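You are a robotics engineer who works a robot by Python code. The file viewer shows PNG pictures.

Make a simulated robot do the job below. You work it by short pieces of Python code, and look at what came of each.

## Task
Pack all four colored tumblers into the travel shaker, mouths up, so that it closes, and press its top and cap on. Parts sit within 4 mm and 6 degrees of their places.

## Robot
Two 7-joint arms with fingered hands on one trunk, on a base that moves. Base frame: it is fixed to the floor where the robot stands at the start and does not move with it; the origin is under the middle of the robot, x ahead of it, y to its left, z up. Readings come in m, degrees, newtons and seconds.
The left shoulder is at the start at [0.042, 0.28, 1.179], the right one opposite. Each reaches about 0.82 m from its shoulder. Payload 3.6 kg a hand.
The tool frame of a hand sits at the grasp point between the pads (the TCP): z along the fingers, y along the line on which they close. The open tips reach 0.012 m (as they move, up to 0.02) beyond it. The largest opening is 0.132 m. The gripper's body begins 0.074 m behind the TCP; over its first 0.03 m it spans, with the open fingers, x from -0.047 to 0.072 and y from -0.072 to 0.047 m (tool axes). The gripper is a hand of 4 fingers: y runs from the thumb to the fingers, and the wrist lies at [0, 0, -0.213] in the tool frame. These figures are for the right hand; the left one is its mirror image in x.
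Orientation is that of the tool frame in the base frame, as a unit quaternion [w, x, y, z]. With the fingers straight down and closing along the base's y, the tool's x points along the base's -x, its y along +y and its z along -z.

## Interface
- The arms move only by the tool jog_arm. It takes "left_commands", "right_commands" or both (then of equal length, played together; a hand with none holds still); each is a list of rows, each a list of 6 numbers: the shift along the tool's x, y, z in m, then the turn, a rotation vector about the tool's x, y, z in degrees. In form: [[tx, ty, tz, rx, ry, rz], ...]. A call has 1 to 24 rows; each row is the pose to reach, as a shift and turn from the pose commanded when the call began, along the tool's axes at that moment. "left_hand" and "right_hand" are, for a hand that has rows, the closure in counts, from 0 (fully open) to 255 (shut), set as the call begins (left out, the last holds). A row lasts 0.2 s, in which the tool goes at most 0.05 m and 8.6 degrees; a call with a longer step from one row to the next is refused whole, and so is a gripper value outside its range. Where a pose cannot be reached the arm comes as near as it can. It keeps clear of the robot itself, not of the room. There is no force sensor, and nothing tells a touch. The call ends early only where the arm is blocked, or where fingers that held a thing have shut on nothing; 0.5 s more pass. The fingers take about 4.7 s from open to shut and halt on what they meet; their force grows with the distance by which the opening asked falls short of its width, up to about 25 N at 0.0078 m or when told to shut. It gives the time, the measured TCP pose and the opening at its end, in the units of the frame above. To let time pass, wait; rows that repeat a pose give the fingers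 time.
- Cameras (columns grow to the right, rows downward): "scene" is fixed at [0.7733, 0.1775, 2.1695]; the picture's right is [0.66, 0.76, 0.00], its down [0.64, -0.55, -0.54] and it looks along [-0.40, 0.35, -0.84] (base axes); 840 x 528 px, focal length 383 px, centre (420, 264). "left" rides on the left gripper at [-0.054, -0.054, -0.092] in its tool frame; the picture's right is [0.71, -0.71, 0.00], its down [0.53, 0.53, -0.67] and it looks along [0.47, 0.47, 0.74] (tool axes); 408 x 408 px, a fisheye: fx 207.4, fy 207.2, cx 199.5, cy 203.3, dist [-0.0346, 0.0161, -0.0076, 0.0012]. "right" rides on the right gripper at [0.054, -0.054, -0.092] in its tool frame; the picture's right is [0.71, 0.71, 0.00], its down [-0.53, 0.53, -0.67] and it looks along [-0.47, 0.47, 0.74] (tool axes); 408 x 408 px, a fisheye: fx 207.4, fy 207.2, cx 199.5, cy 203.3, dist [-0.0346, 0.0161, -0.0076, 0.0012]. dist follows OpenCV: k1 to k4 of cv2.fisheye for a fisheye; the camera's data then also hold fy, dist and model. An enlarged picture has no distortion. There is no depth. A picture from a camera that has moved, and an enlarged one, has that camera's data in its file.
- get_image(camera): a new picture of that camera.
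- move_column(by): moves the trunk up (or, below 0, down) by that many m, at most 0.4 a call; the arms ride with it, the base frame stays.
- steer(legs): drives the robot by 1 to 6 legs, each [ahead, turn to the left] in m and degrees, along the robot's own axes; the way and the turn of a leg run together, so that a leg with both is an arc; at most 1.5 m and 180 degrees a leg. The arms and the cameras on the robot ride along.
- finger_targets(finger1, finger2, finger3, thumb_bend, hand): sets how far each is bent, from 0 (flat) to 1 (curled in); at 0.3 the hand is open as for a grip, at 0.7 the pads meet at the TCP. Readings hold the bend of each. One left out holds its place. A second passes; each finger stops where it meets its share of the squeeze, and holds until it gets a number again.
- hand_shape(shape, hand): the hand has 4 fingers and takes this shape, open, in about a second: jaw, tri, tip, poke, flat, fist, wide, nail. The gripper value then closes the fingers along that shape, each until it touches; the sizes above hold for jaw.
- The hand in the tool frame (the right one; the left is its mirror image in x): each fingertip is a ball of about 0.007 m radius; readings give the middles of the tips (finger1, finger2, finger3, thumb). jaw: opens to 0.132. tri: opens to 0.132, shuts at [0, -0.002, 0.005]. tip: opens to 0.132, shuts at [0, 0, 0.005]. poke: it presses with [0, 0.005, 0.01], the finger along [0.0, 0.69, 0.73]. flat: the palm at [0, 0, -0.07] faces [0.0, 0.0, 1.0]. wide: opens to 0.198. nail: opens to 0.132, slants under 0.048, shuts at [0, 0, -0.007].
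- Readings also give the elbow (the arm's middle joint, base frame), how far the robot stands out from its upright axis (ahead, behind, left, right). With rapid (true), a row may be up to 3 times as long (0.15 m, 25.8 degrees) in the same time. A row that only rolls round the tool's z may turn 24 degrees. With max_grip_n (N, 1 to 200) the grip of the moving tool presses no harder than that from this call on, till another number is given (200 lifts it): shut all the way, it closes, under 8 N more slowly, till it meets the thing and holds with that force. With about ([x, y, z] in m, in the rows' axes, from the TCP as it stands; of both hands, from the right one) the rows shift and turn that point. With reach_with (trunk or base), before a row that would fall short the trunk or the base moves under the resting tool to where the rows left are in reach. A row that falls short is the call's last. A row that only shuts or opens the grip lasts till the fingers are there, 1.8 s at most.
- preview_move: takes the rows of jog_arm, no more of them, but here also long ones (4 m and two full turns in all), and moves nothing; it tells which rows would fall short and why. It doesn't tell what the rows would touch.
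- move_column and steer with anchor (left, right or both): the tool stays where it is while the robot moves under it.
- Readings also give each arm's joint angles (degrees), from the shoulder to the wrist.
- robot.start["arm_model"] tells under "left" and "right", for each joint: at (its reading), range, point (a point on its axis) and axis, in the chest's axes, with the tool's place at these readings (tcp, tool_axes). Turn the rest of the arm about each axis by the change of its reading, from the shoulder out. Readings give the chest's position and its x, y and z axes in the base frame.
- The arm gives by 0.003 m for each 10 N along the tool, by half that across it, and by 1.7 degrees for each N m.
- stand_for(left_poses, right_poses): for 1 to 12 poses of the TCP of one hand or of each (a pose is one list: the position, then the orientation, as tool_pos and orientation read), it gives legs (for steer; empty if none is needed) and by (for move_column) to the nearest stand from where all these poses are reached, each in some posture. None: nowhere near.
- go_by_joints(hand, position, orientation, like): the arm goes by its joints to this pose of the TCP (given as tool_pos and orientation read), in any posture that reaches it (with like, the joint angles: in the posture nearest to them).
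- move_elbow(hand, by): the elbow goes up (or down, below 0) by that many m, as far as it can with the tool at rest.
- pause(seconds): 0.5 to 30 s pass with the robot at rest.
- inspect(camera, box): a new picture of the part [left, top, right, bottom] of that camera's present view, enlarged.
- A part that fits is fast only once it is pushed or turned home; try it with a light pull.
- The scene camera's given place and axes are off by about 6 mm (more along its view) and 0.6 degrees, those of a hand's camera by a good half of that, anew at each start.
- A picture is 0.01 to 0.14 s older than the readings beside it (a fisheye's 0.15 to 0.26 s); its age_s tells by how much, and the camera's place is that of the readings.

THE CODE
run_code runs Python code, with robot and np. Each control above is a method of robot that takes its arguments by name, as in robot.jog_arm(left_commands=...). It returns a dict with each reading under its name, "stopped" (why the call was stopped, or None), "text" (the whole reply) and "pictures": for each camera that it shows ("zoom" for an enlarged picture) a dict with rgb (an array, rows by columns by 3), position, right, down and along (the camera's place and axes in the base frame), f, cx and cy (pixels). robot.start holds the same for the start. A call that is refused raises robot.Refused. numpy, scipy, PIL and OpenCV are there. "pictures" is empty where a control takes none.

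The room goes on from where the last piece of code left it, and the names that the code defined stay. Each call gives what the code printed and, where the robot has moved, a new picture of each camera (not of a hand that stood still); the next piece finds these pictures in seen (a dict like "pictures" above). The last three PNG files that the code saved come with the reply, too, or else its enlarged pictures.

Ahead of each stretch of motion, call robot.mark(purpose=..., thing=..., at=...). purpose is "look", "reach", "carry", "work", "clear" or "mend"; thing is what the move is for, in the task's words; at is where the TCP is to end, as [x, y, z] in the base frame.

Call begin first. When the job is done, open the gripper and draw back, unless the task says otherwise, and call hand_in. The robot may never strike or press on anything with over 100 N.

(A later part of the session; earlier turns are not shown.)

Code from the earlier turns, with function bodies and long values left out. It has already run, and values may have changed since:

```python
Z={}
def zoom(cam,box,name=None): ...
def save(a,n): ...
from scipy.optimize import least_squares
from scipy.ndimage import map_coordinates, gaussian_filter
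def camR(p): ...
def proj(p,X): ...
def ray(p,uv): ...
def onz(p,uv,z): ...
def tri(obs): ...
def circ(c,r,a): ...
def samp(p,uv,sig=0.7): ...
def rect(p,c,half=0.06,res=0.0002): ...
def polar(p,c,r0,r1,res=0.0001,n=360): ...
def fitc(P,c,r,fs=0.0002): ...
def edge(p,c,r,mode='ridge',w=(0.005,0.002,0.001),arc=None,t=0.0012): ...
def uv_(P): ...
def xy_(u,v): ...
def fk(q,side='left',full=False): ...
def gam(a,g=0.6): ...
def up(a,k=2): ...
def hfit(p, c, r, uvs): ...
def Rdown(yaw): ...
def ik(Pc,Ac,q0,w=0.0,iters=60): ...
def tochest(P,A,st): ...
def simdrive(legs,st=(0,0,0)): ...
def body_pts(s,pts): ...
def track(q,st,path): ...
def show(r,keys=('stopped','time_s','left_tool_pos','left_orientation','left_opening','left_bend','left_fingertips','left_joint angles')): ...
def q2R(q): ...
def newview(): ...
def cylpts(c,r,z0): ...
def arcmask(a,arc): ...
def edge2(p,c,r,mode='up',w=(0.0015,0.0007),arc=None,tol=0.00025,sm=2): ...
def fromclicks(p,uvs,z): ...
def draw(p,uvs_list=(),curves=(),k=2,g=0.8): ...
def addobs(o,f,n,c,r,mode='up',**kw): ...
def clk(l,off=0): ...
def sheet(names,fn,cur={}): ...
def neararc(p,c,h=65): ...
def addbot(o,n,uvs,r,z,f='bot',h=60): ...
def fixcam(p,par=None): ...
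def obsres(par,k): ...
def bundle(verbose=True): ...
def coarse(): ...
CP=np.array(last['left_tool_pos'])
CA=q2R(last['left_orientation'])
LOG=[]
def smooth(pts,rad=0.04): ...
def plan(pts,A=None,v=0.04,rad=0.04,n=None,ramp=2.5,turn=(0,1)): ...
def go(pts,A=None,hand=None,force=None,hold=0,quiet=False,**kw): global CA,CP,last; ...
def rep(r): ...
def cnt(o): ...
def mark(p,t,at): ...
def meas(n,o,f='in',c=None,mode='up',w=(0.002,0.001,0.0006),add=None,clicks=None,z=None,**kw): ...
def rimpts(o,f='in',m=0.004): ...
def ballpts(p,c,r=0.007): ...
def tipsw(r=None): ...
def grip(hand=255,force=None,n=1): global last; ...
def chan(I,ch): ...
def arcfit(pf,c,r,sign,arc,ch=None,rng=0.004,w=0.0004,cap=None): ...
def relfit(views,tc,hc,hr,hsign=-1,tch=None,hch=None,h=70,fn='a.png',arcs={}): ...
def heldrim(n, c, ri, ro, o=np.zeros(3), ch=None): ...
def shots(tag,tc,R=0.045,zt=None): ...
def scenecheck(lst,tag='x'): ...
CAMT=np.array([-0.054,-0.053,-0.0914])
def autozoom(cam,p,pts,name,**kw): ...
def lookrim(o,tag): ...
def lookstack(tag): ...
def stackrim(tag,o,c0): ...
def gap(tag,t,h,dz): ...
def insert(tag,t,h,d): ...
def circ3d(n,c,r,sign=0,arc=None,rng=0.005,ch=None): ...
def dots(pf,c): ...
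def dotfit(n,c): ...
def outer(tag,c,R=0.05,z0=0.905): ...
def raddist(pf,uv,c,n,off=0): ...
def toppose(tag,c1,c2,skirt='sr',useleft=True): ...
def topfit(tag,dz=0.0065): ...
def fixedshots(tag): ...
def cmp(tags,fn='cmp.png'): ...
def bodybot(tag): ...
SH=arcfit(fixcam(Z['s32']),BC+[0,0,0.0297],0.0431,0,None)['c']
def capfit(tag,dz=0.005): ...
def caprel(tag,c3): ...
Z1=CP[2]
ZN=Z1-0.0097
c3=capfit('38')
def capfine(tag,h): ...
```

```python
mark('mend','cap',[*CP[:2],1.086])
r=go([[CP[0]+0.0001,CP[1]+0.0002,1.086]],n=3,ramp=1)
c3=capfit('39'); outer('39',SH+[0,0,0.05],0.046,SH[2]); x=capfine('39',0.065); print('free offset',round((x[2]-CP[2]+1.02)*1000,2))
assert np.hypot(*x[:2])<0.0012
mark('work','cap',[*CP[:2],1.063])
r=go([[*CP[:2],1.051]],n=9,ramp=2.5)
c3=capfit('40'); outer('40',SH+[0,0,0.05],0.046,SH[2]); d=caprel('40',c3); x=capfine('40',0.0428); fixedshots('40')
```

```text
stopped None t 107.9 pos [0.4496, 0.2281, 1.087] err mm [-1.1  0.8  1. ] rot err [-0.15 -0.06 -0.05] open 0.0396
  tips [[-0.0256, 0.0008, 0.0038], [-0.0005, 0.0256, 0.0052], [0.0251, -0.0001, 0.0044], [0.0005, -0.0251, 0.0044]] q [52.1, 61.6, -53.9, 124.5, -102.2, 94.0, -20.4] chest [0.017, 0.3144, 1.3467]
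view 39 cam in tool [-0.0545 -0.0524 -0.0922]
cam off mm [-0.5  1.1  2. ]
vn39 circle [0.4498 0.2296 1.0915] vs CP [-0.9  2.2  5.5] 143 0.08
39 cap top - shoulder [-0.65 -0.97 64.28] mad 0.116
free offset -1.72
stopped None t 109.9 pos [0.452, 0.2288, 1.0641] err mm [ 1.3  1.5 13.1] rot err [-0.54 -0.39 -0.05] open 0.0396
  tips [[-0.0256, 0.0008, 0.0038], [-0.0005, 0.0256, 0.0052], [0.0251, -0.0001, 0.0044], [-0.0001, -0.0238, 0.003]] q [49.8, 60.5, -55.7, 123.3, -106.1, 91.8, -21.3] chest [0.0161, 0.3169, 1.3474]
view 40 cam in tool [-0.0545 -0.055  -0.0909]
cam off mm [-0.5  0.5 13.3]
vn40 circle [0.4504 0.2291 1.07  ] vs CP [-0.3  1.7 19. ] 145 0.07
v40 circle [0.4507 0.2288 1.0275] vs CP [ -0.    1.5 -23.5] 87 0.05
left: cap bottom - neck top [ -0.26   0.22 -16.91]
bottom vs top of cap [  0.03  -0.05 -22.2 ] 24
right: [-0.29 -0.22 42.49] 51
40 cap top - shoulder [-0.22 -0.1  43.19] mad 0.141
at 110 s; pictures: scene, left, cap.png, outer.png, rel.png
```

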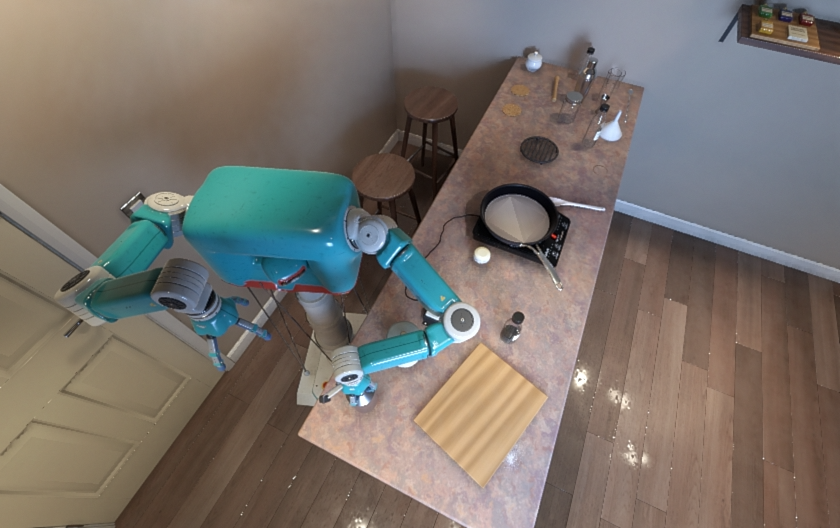

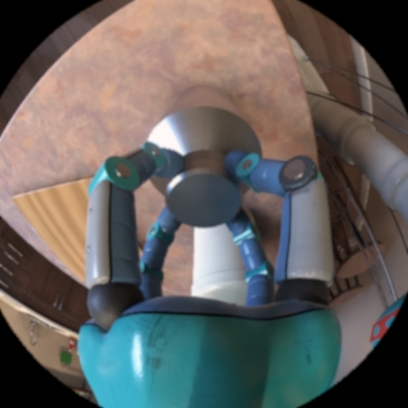

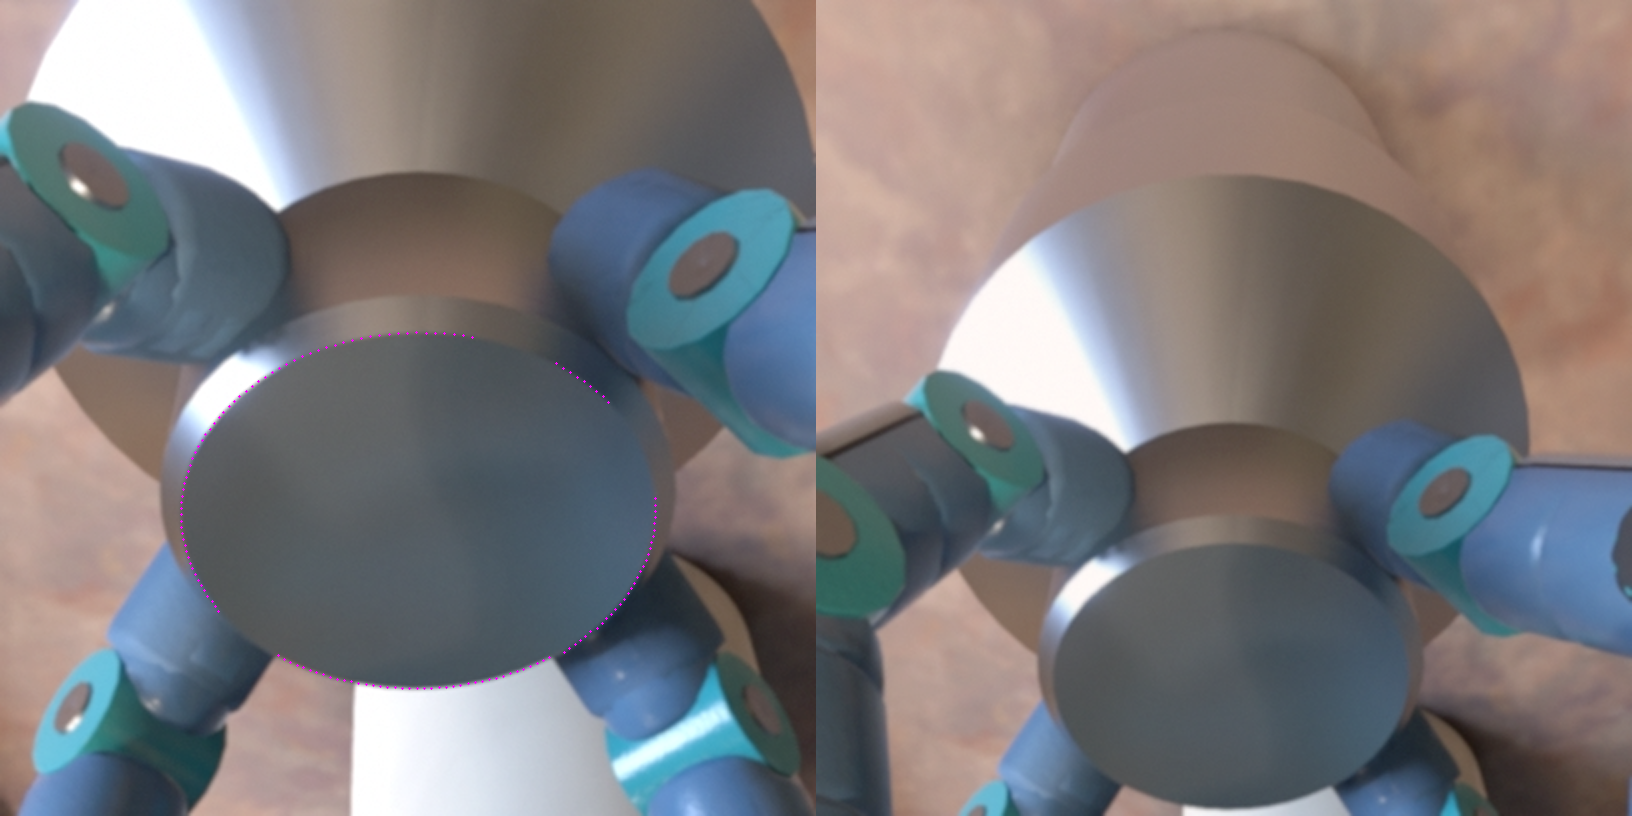

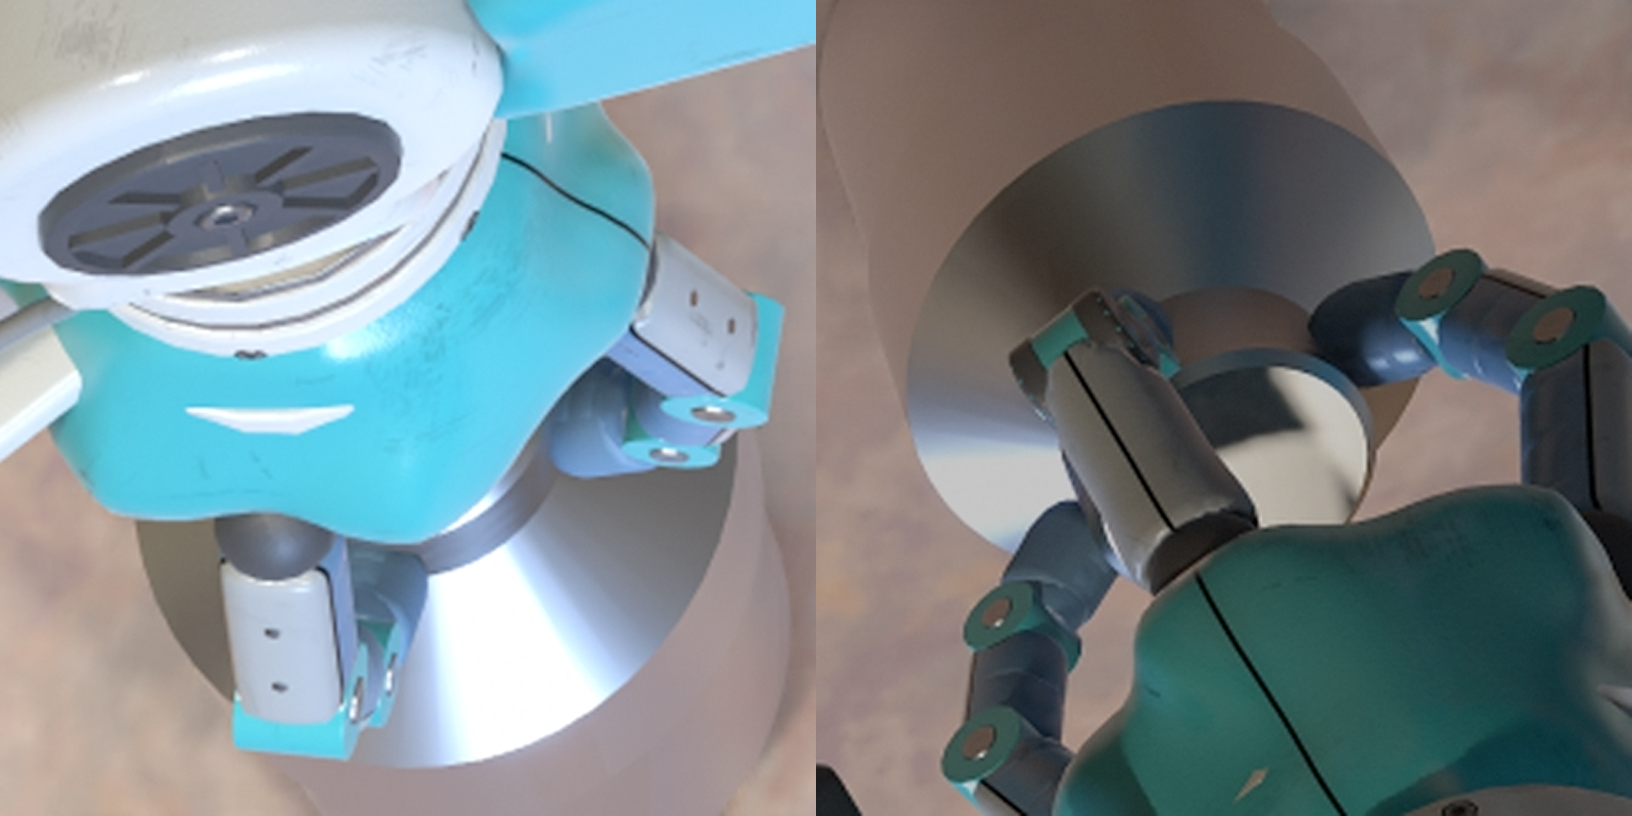

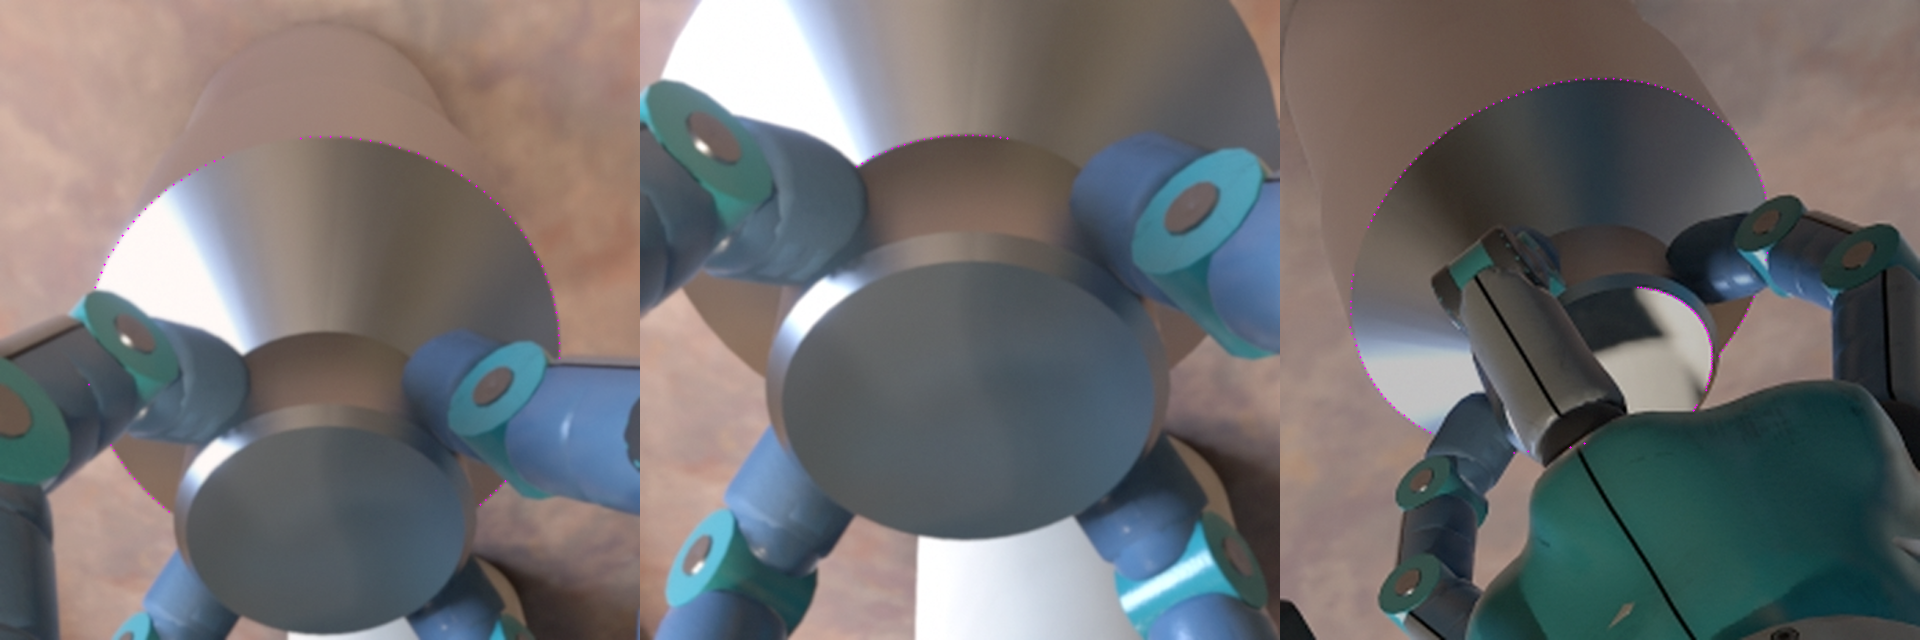

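```python
mark('work','cap',[*CP[:2],1.0655])
r=go([[*CP[:2],1.0655]],n=7,ramp=3)
c3=capfit('41'); outer('41',SH+[0,0,0.05],0.046,SH[2]); d=caprel('41',c3); x=capfine('41',0.043); fixedshots('41')
print('offset',round((x[2]-CP[2]+1.02)*1000,2))
def shrow(t):
    g=Z['fl'+t]['rgb'].astype(float).sum(-1); out=[]
    for u in (120,140,160):
        pr_=np.gradient(gaussian_filter(g[200:260,u-2:u+3].mean(1),1)); k=pr_.argmax(); w=np.clip(pr_[k-3:k+4],0,None); out.append(round(200+k+(w*np.arange(-3,4)).sum()/w.sum(),2))
    return out
for t in ('37','38','40','41'): print(t,shrow(t))
```

```text
stopped None t 111.5 pos [0.4503, 0.2277, 1.0661] err mm [-0.4  0.4  0.6] rot err [-0.15 -0.06 -0.05] open 0.0395
  tips [[-0.0256, 0.0008, 0.0038], [-0.0005, 0.0256, 0.0052], [0.0251, -0.0001, 0.0044], [-0.0002, -0.0249, 0.0045]] q [50.2, 60.7, -55.6, 123.4, -105.1, 92.2, -21.1] chest [0.0161, 0.3151, 1.3476]
view 41 cam in tool [-0.0546 -0.0529 -0.0904]
cam off mm [-0.1  0.2 -0.2]
vn41 circle [0.4498 0.2297 1.0715] vs CP [-0.9  2.4  6. ] 149 0.05
v41 circle [0.45   0.2295 1.0291] vs CP [ -0.6   2.2 -36.4] 89 0.05
left: cap bottom - neck top [ -0.24   0.14 -16.96]
bottom vs top of cap [  0.03  -0.01 -22.2 ] 25
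right: [-0.21 -0.19 42.44] 55
41 cap top - shoulder [-0.21 -0.11 42.74] mad 0.081
offset -2.76
37 [np.float64(244.04), np.float64(236.76), np.float64(230.98)]
38 [np.float64(235.66), np.float64(227.37), np.float64(236.33)]
40 [np.float64(245.03), np.float64(237.77), np.float64(232.38)]
41 [np.float64(240.61), np.float64(233.15), np.float64(230.06)]
at 112 s; pictures: scene, cap.png, outer.png, rel.png
```

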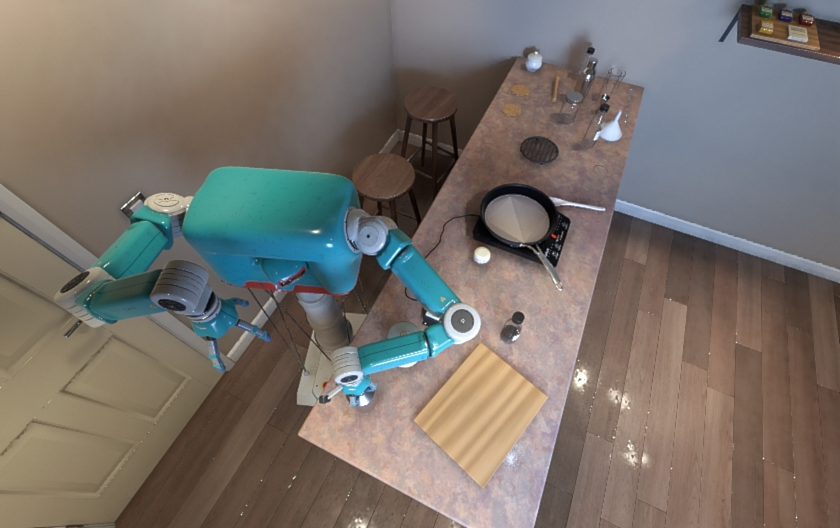

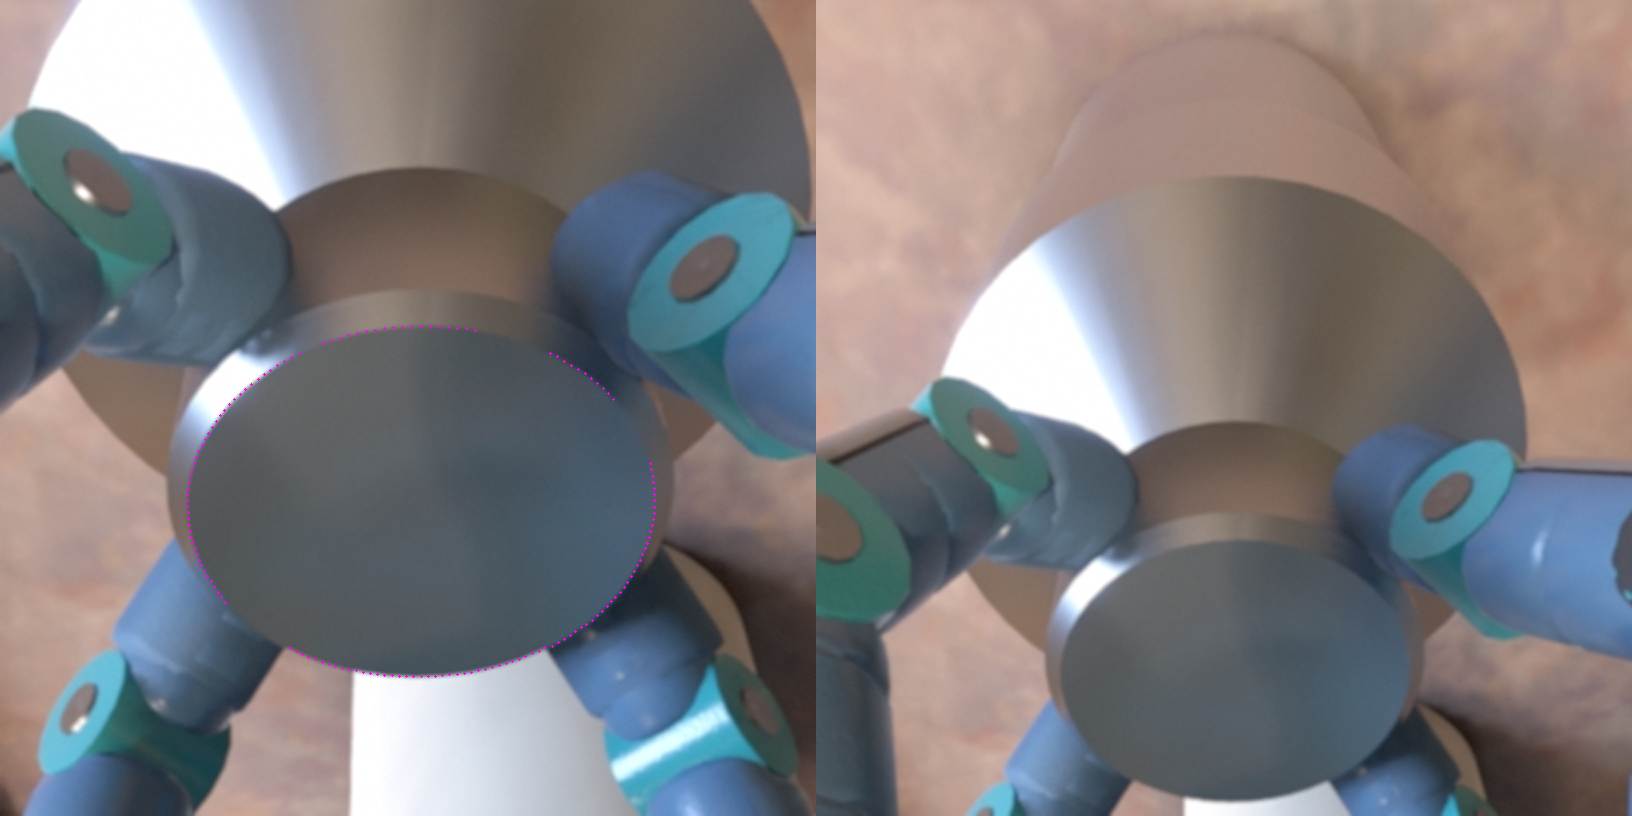

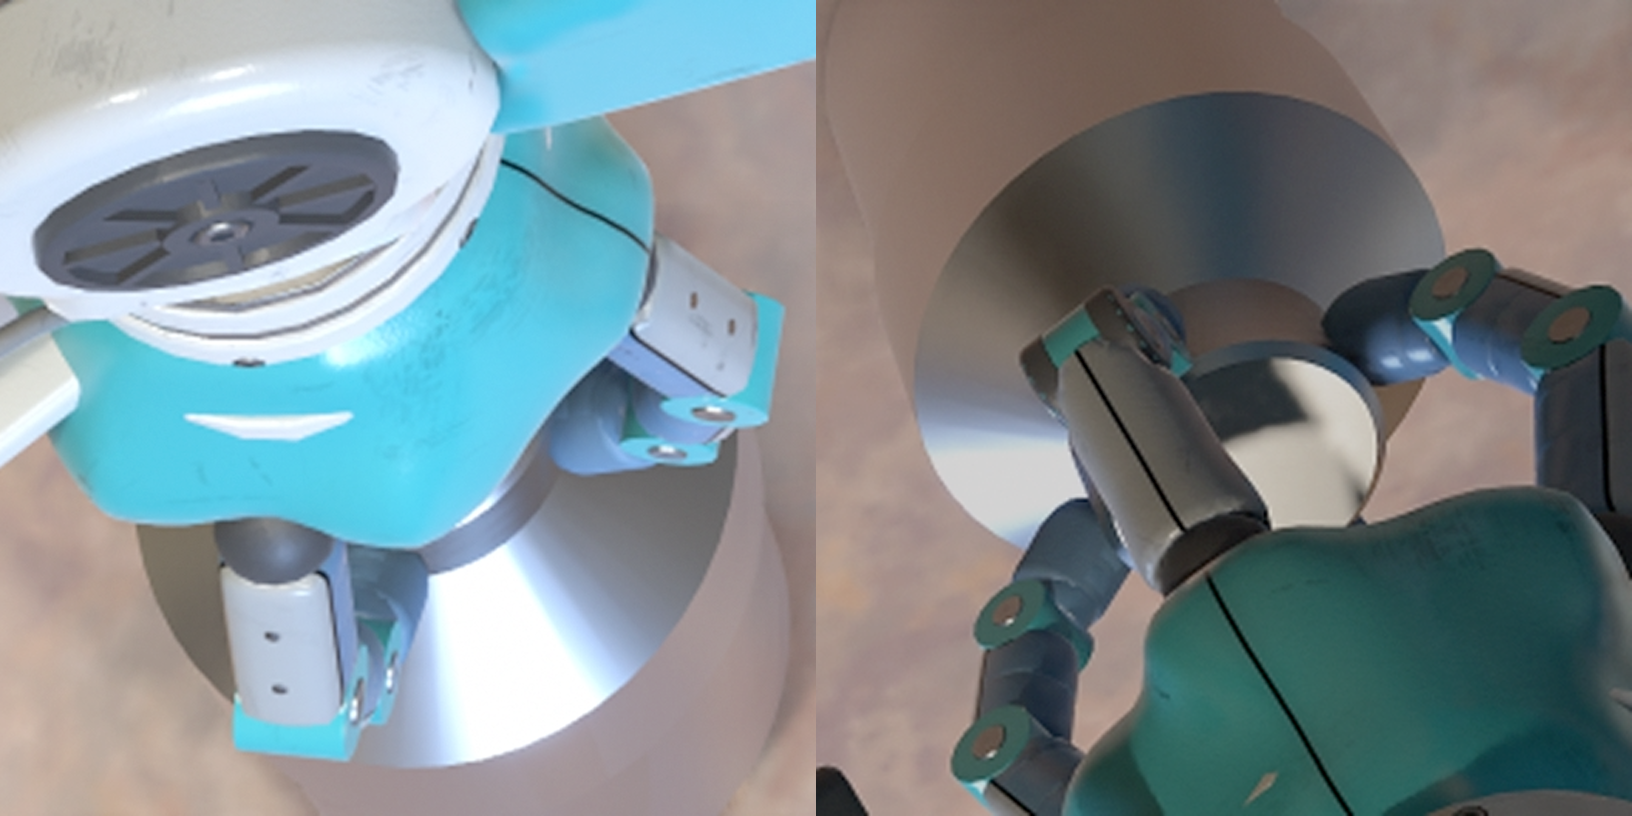

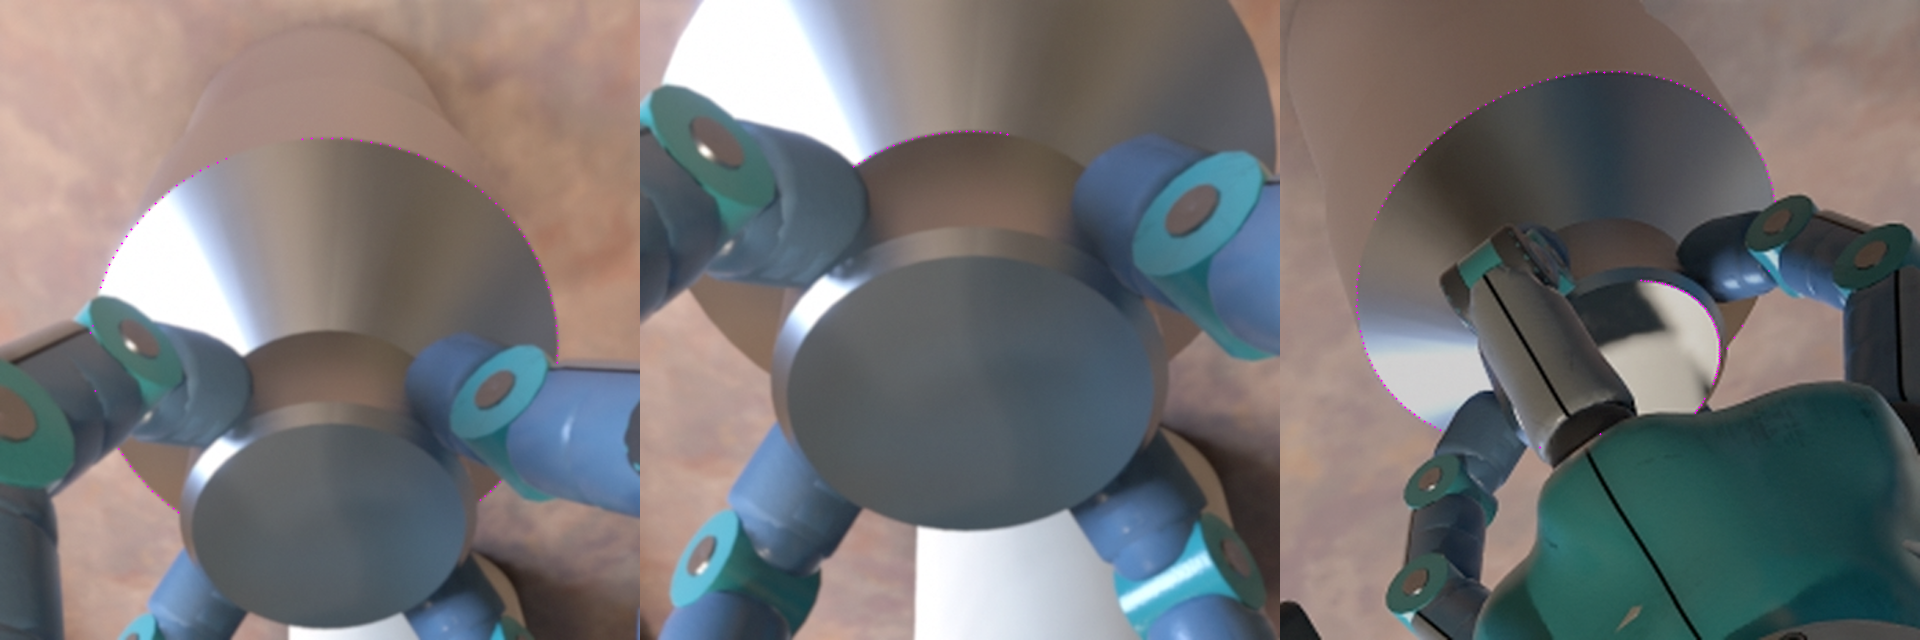

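```python
for t,w in (('34','free'),('35','free'),('36','press'),('37','press'),('38','free'),('39','free'),('40','press'),('41','pull?')):
    p=dict(Z['r'+t]); p.update({k:Z['r34'][k] for k in ('position','right','down','along')}); pf=fixcam(p)
    e=arcfit(pf,SH,0.0431,0,neararc(pf,SH,100),rng=0.003)
    es=arcfit(fixcam(Z['s'+t]),SH,0.0431,0,[-45,55],rng=0.002)
    pn=dict(Z['vn'+t]); pn.update({k:Z['vn38'][k] for k in ('position','right','down','along')}); pn=fixcam(pn)
    ec=arcfit(pn,np.array([0.4494,0.2294,1.074]),0.0201,0,None,rng=0.002)
    print(t,w,'right cam',np.round((e['c']-SH)[:2]*1000,2),'scene',np.round((es['c']-SH)[:2]*1000,2),'cap in hand',np.round((ec['c'][:2]-[0.4494,0.2294])*1000,2))
for cp,ca,r_ in LOG[-8:]: print(round(cp[2],4),r_['chest position'],r_['chest axes'][2],r_['left_joint angles'])
```

```text
34 free right cam [-0.56 -0.42] scene [ 0.02 -0.25] cap in hand [-0.14 -0.06]
35 free right cam [-0.66 -0.35] scene [ 0.02 -0.25] cap in hand [-0.14 -0.06]
36 press right cam [-0.21 -0.89] scene [-0.03 -0.29] cap in hand [0.   0.49]
37 press right cam [ 0.25 -1.47] scene [-0.01 -0.32] cap in hand [0.3  0.95]
38 free right cam [-0.66 -0.54] scene [-0.01 -0.28] cap in hand [-0.03  0.02]
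39 free right cam [-0.78 -0.46] scene [-0.01 -0.28] cap in hand [-0.03 -0.  ]
40 press right cam [ 0.5  -1.68] scene [-0.07 -0.35] cap in hand [0.65 1.85]
41 pull? right cam [-0.86 -0.57] scene [-0.05 -0.33] cap in hand [0.05 0.06]
1.094 [0.0172, 0.3125, 1.3472] [0.0012, -0.0012, 1.0] [52.8, 62.1, -53.1, 124.6, -100.7, 94.5, -20.5]
1.073 [0.0173, 0.3126, 1.3472] [0.0012, -0.0011, 1.0] [50.9, 61.1, -54.8, 123.8, -103.7, 92.9, -21.0]
1.059 [0.0157, 0.3142, 1.3475] [0.0006, -0.0005, 1.0] [50.0, 60.6, -55.6, 123.2, -105.3, 92.1, -21.4]
1.053 [0.0147, 0.3148, 1.3472] [-0.0001, -0.0002, 1.0] [49.9, 60.6, -55.6, 123.2, -105.7, 91.9, -21.4]
1.0683 [0.017, 0.3145, 1.3467] [0.0012, -0.0012, 1.0] [50.5, 60.8, -55.3, 123.7, -104.7, 92.5, -20.9]
1.086 [0.017, 0.3144, 1.3467] [0.0012, -0.0012, 1.0] [52.1, 61.6, -53.9, 124.5, -102.2, 94.0, -20.4]
1.051 [0.0161, 0.3169, 1.3474] [-0.0004, 0.0, 1.0] [49.8, 60.5, -55.7, 123.3, -106.1, 91.8, -21.3]
1.0655 [0.0161, 0.3151, 1.3476] [0.0013, -0.0012, 1.0] [50.2, 60.7, -55.6, 123.4, -105.1, 92.2, -21.1]
at 112 s; pictures: none, as the robot has not moved
```

```python
mark('work','cap',[*CP[:2],1.0665])
r=go([[*CP[:2],1.0665]],n=2,ramp=1)
c3=capfit('42'); outer('42',SH+[0,0,0.05],0.046,SH[2]); d=caprel('42',c3); x=capfine('42',0.0594+d[2]); fixedshots('42')
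print('offset',round((x[2]-CP[2]+1.02)*1000,2))
def flex(t):
    p=dict(Z['r'+t]); p.update({k:Z['r34'][k] for k in ('position','right','down','along')}); pf=fixcam(p)
    e=arcfit(pf,SH,0.0431,0,neararc(pf,SH,100),rng=0.003)
    es=arcfit(fixcam(Z['s'+t]),SH,0.0431,0,[-45,55],rng=0.002)
    pn=dict(Z['vn'+t]); pn.update({k:Z['vn38'][k] for k in ('position','right','down','along')}); pn=fixcam(pn)
    ec=arcfit(pn,np.array([0.4494,0.2294,1.074]),0.0201,0,None,rng=0.002)
    print(t,'right cam',np.round((e['c']-SH)[:2]*1000,2),'scene',np.round((es['c']-SH)[:2]*1000,2),'cap in hand',np.round((ec['c'][:2]-[0.4494,0.2294])*1000,2),shrow(t))
flex('41'); flex('42'); print(r['chest axes'][2]); cmp(['41','42'])
```

```text
stopped None t 112.0 pos [0.4503, 0.2277, 1.0662] err mm [-0.4  0.4 -0.3] rot err [-0.15 -0.06 -0.05] open 0.0395
  tips [[-0.0256, 0.0008, 0.0038], [-0.0005, 0.0256, 0.0052], [0.0251, -0.0001, 0.0044], [-0.0002, -0.0249, 0.0045]] q [50.2, 60.7, -55.5, 123.5, -105.2, 92.2, -21.1] chest [0.0163, 0.3151, 1.3477]
view 42 cam in tool [-0.0545 -0.0528 -0.0904]
cam off mm [-0.1  0.3 -1.1]
vn42 circle [0.4497 0.2296 1.0722] vs CP [-1.   2.3  5.7] 149 0.06
v42 circle [0.45   0.2294 1.0297] vs CP [ -0.7   2.1 -36.8] 90 0.06
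left: cap bottom - neck top [ -0.32   0.2  -16.87]
bottom vs top of cap [ -0.01  -0.06 -22.2 ] 25
right: [-0.23 -0.19 42.53] 58
42 cap top - shoulder [-0.21 -0.14 42.48] mad 0.072
offset -4.02
41 right cam [-0.86 -0.57] scene [-0.05 -0.33] cap in hand [0.05 0.06] [np.float64(240.61), np.float64(233.15), np.float64(230.06)]
42 right cam [-0.81 -0.7 ] scene [-0.02 -0.32] cap in hand [-0.13 -0.04] [np.float64(240.92), np.float64(233.05), np.float64(229.09)]
[0.0015, -0.0012, 1.0]
at 112 s; pictures: scene, outer.png, rel.png, cmp.png
```

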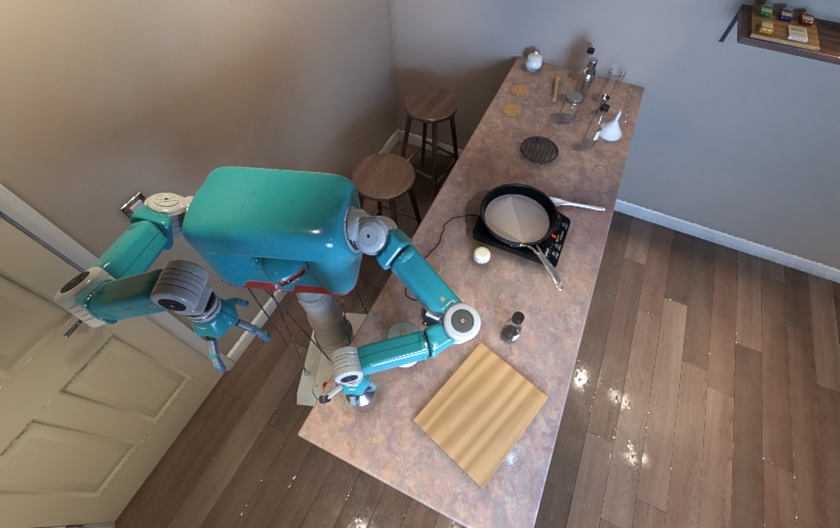

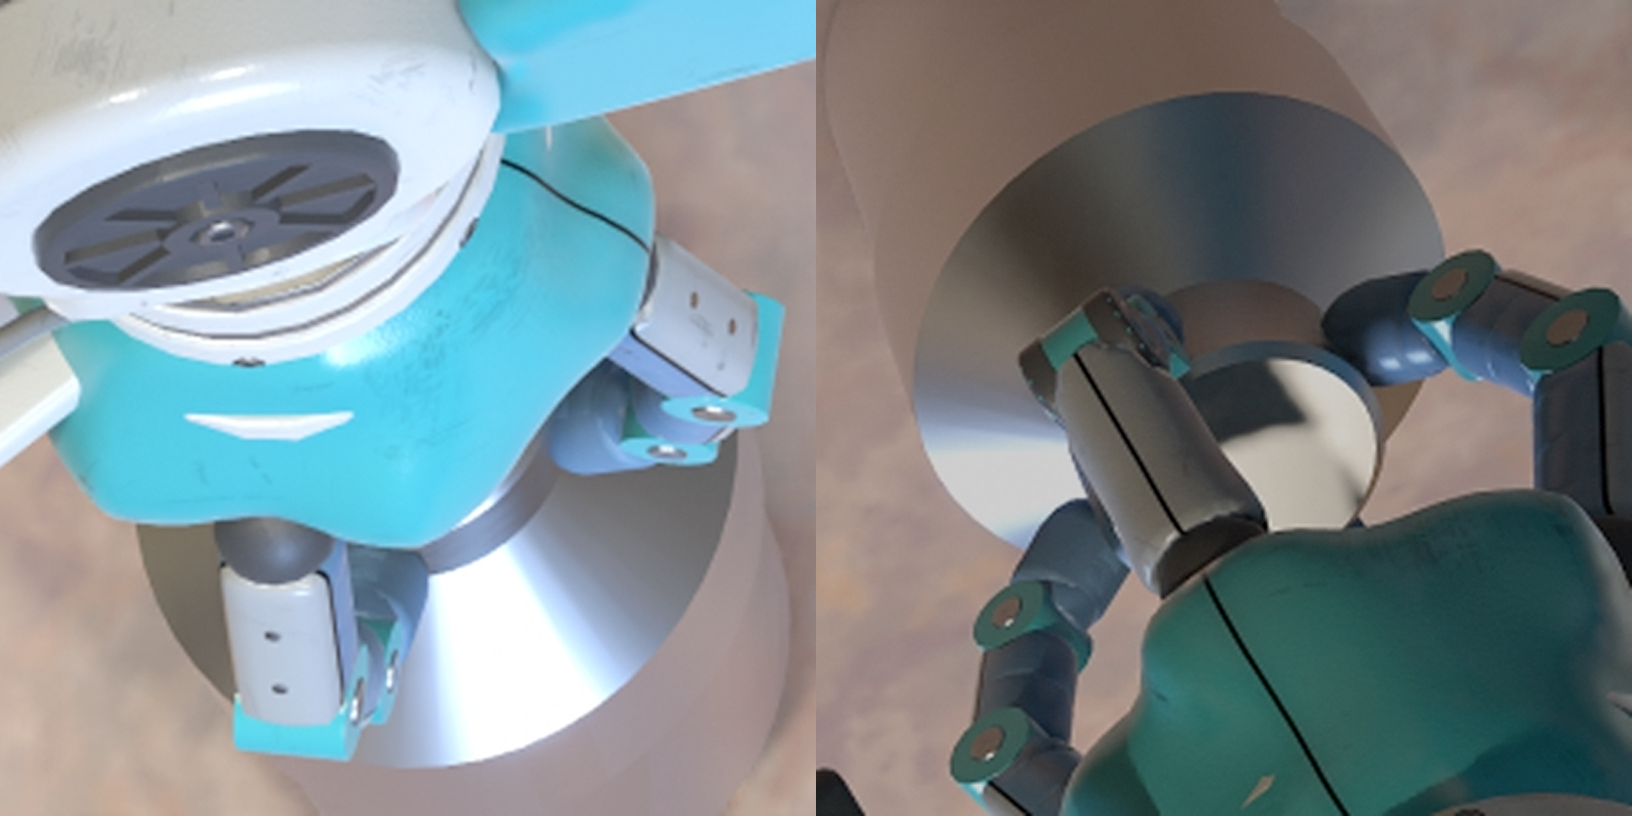

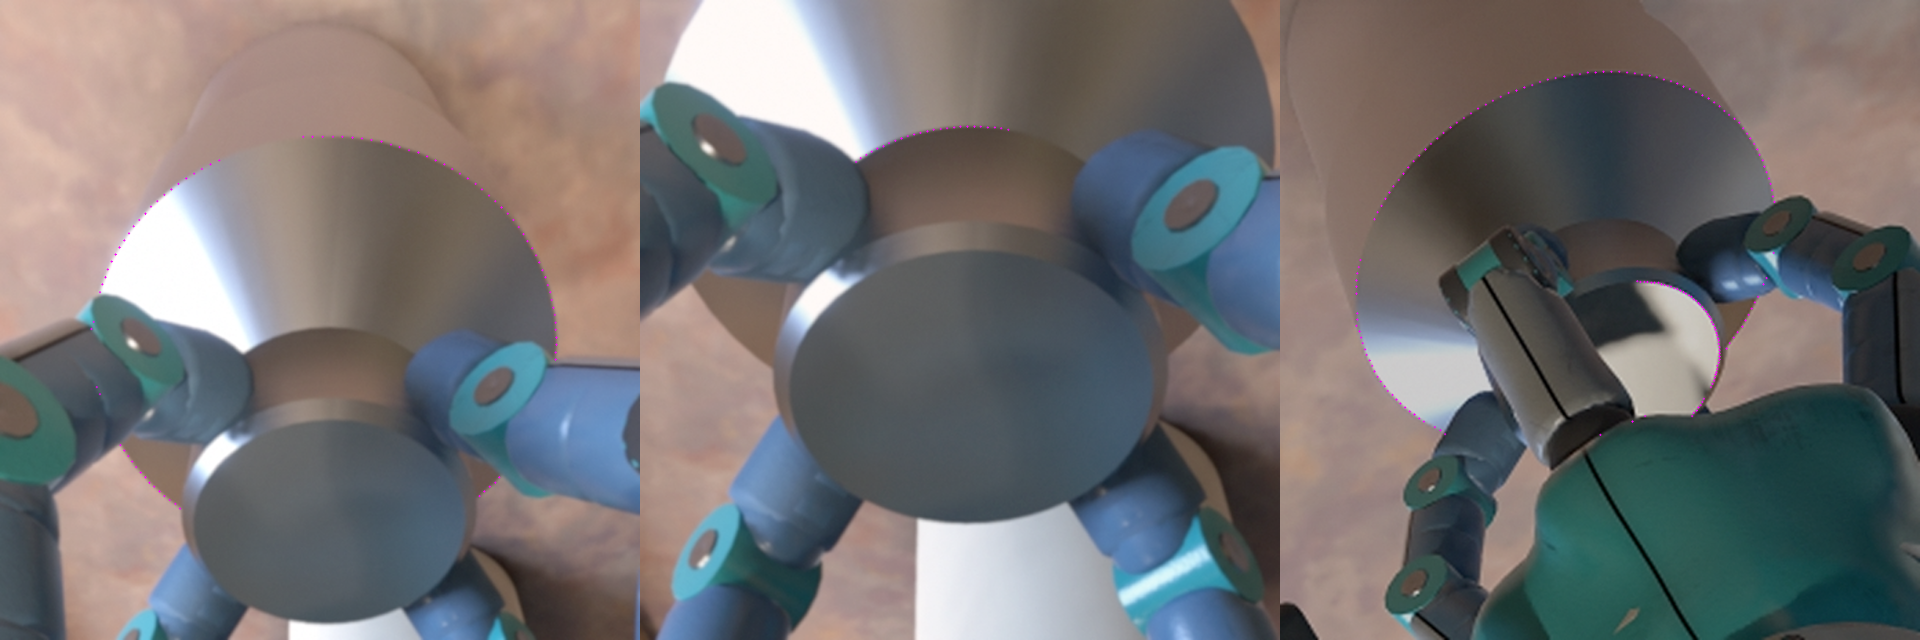

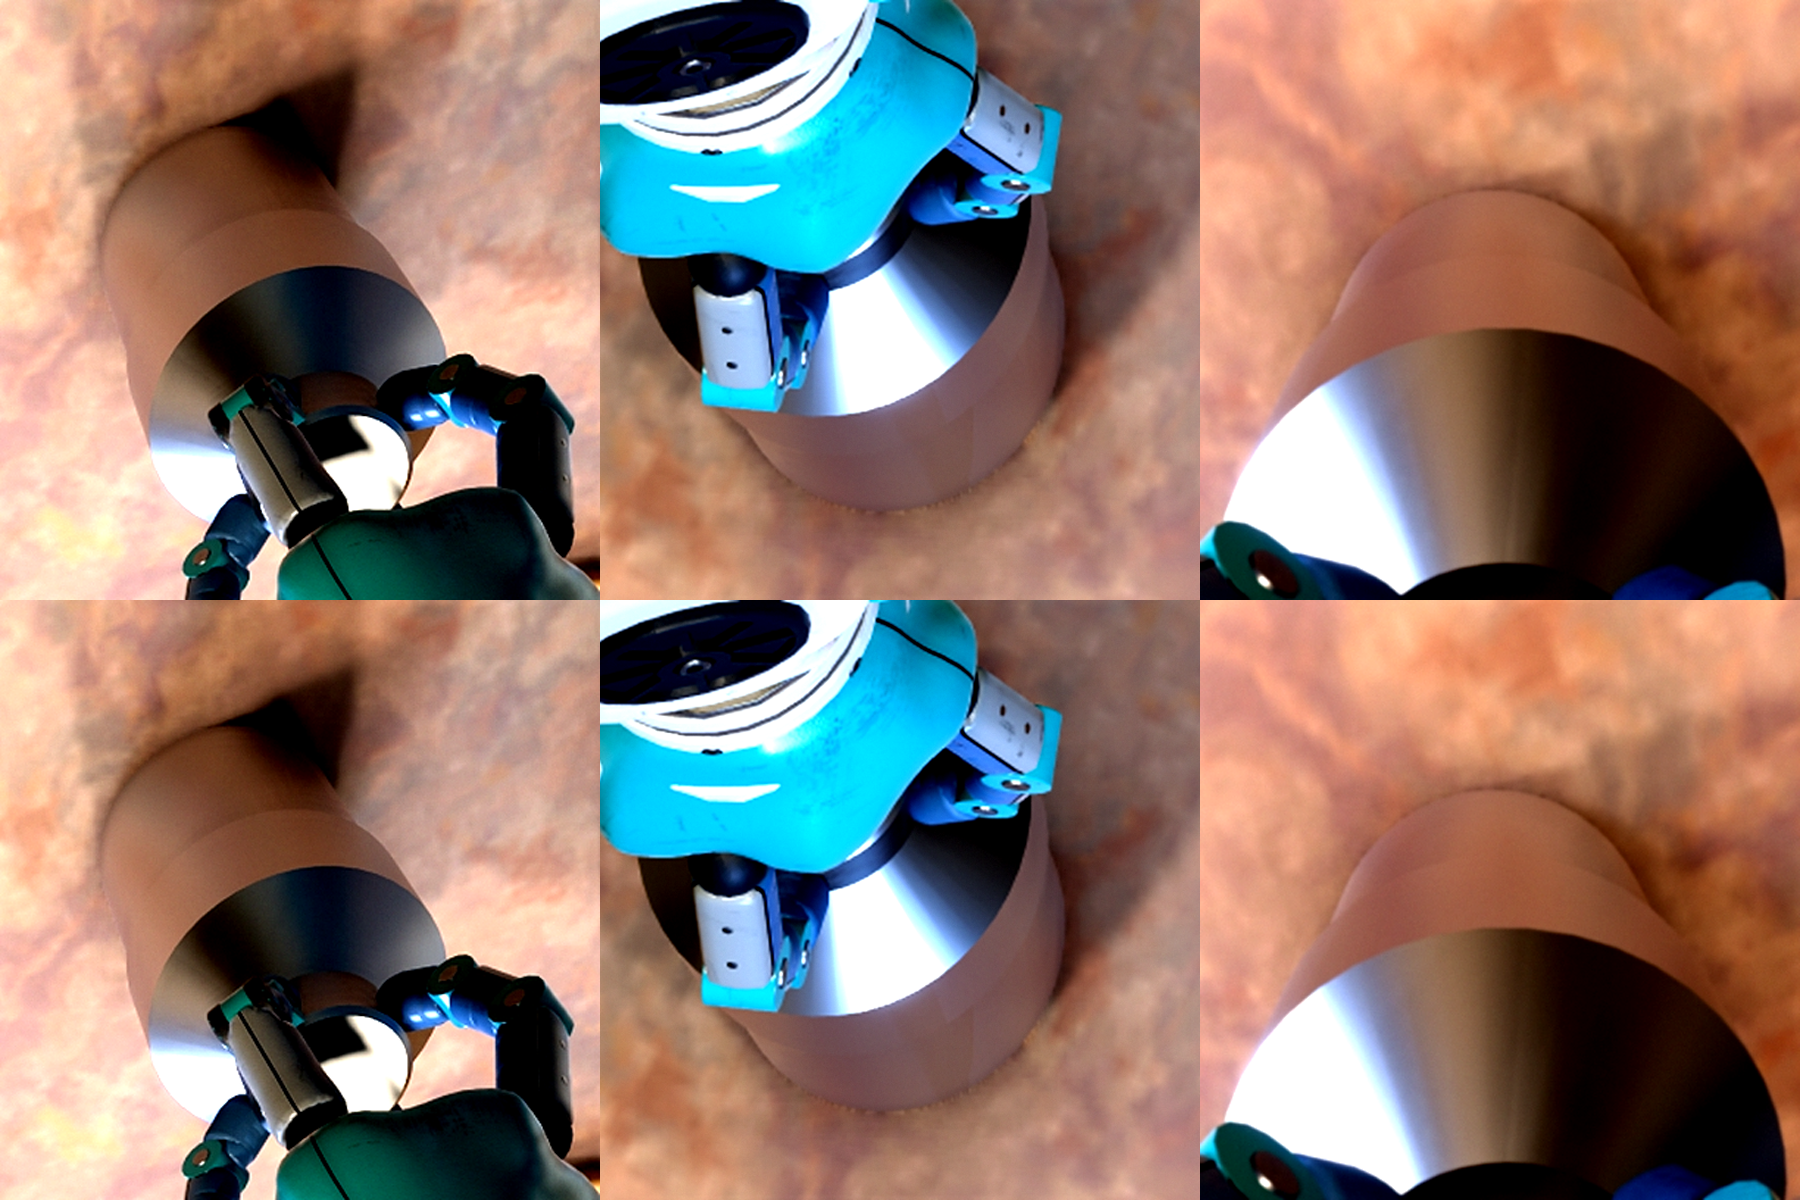

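```python
mark('clear','cap',[0.53,0.25,1.17])
r=go([[*CP[:2],1.0625]],n=2,ramp=1)
r=grip(cnt(0.07))
r=go([[*CP[:2],1.13],[0.53,0.25,1.17]],hand=0,v=0.025,rad=0.04)
outer('43',SH+[0,0,0.05],0.046,0.905)
out=[]
for n in ('s43','r43'):
    pf=fixcam(Z[n]); e1=arcfit(pf,SH,0.0431,0,None,rng=0.003); e2=arcfit(pf,e1['c']+[0,0,0.0427],0.0201,0,None,rng=0.001); print(n,np.round((e1['c']-SH)*1000,2),np.round((e2['c']-e1['c'])*1000,2),e1['n'],e2['n'])
p=newview(); autozoom('left',p,cylpts(SH+[0,0,0.05],0.046,0.905),'v43'); save(up(gam(Z['v43']['rgb'],.8)),'a.png')
```

```text
stopped None t 112.6 pos [0.4501, 0.2277, 1.0656] err mm [-0.6  0.4  3.1] rot err [-0.41 -0.08  0.1 ] open 0.0395
  tips [[-0.0256, 0.0008, 0.0038], [-0.0005, 0.0256, 0.0052], [0.0251, -0.0001, 0.0044], [-0.0002, -0.0249, 0.0045]] q [50.0, 60.7, -55.6, 123.6, -105.5, 92.1, -21.0] chest [0.0158, 0.3153, 1.3478]
stopped None t 114.0 pos [0.4498, 0.2289, 1.0618] err mm [-0.9  1.6 -0.7] rot err [-0.21  0.09 -0.05] open 0.0694
  tips [[-0.0417, -0.0001, 0.0052], [-0.0001, 0.0418, 0.0049], [0.0402, 0.0, 0.0043], [-0.0008, -0.0408, 0.005]] q [49.8, 60.6, -55.8, 123.4, -105.7, 91.9, -21.1] chest [0.0159, 0.3152, 1.3477]
stopped None t 116.2 pos [0.529, 0.2511, 1.1706] err mm [-1.   1.1  0.6] rot err [-0.17  0.2  -0.05] open 0.1319
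  tips [[-0.0735, 0.0, 0.0051], [-0.0005, 0.0726, 0.0047], [0.0726, -0.0003, 0.0048], [-0.0004, -0.0726, 0.0057]] q [56.7, 72.4, -45.4, 116.1, -89.5, 98.2, -35.6] chest [0.0159, 0.3151, 1.3477]
s43 [-0.11 -0.12  0.  ] [ 0.01 -0.05 42.7 ] 83 68
r43 [-1.12 -1.6   0.  ] [-0.37 -0.07 42.7 ] 125 174
view 43 cam in tool [-0.0555 -0.0543 -0.0906]
at 116 s; pictures: scene, left, outer.png, a.png
```

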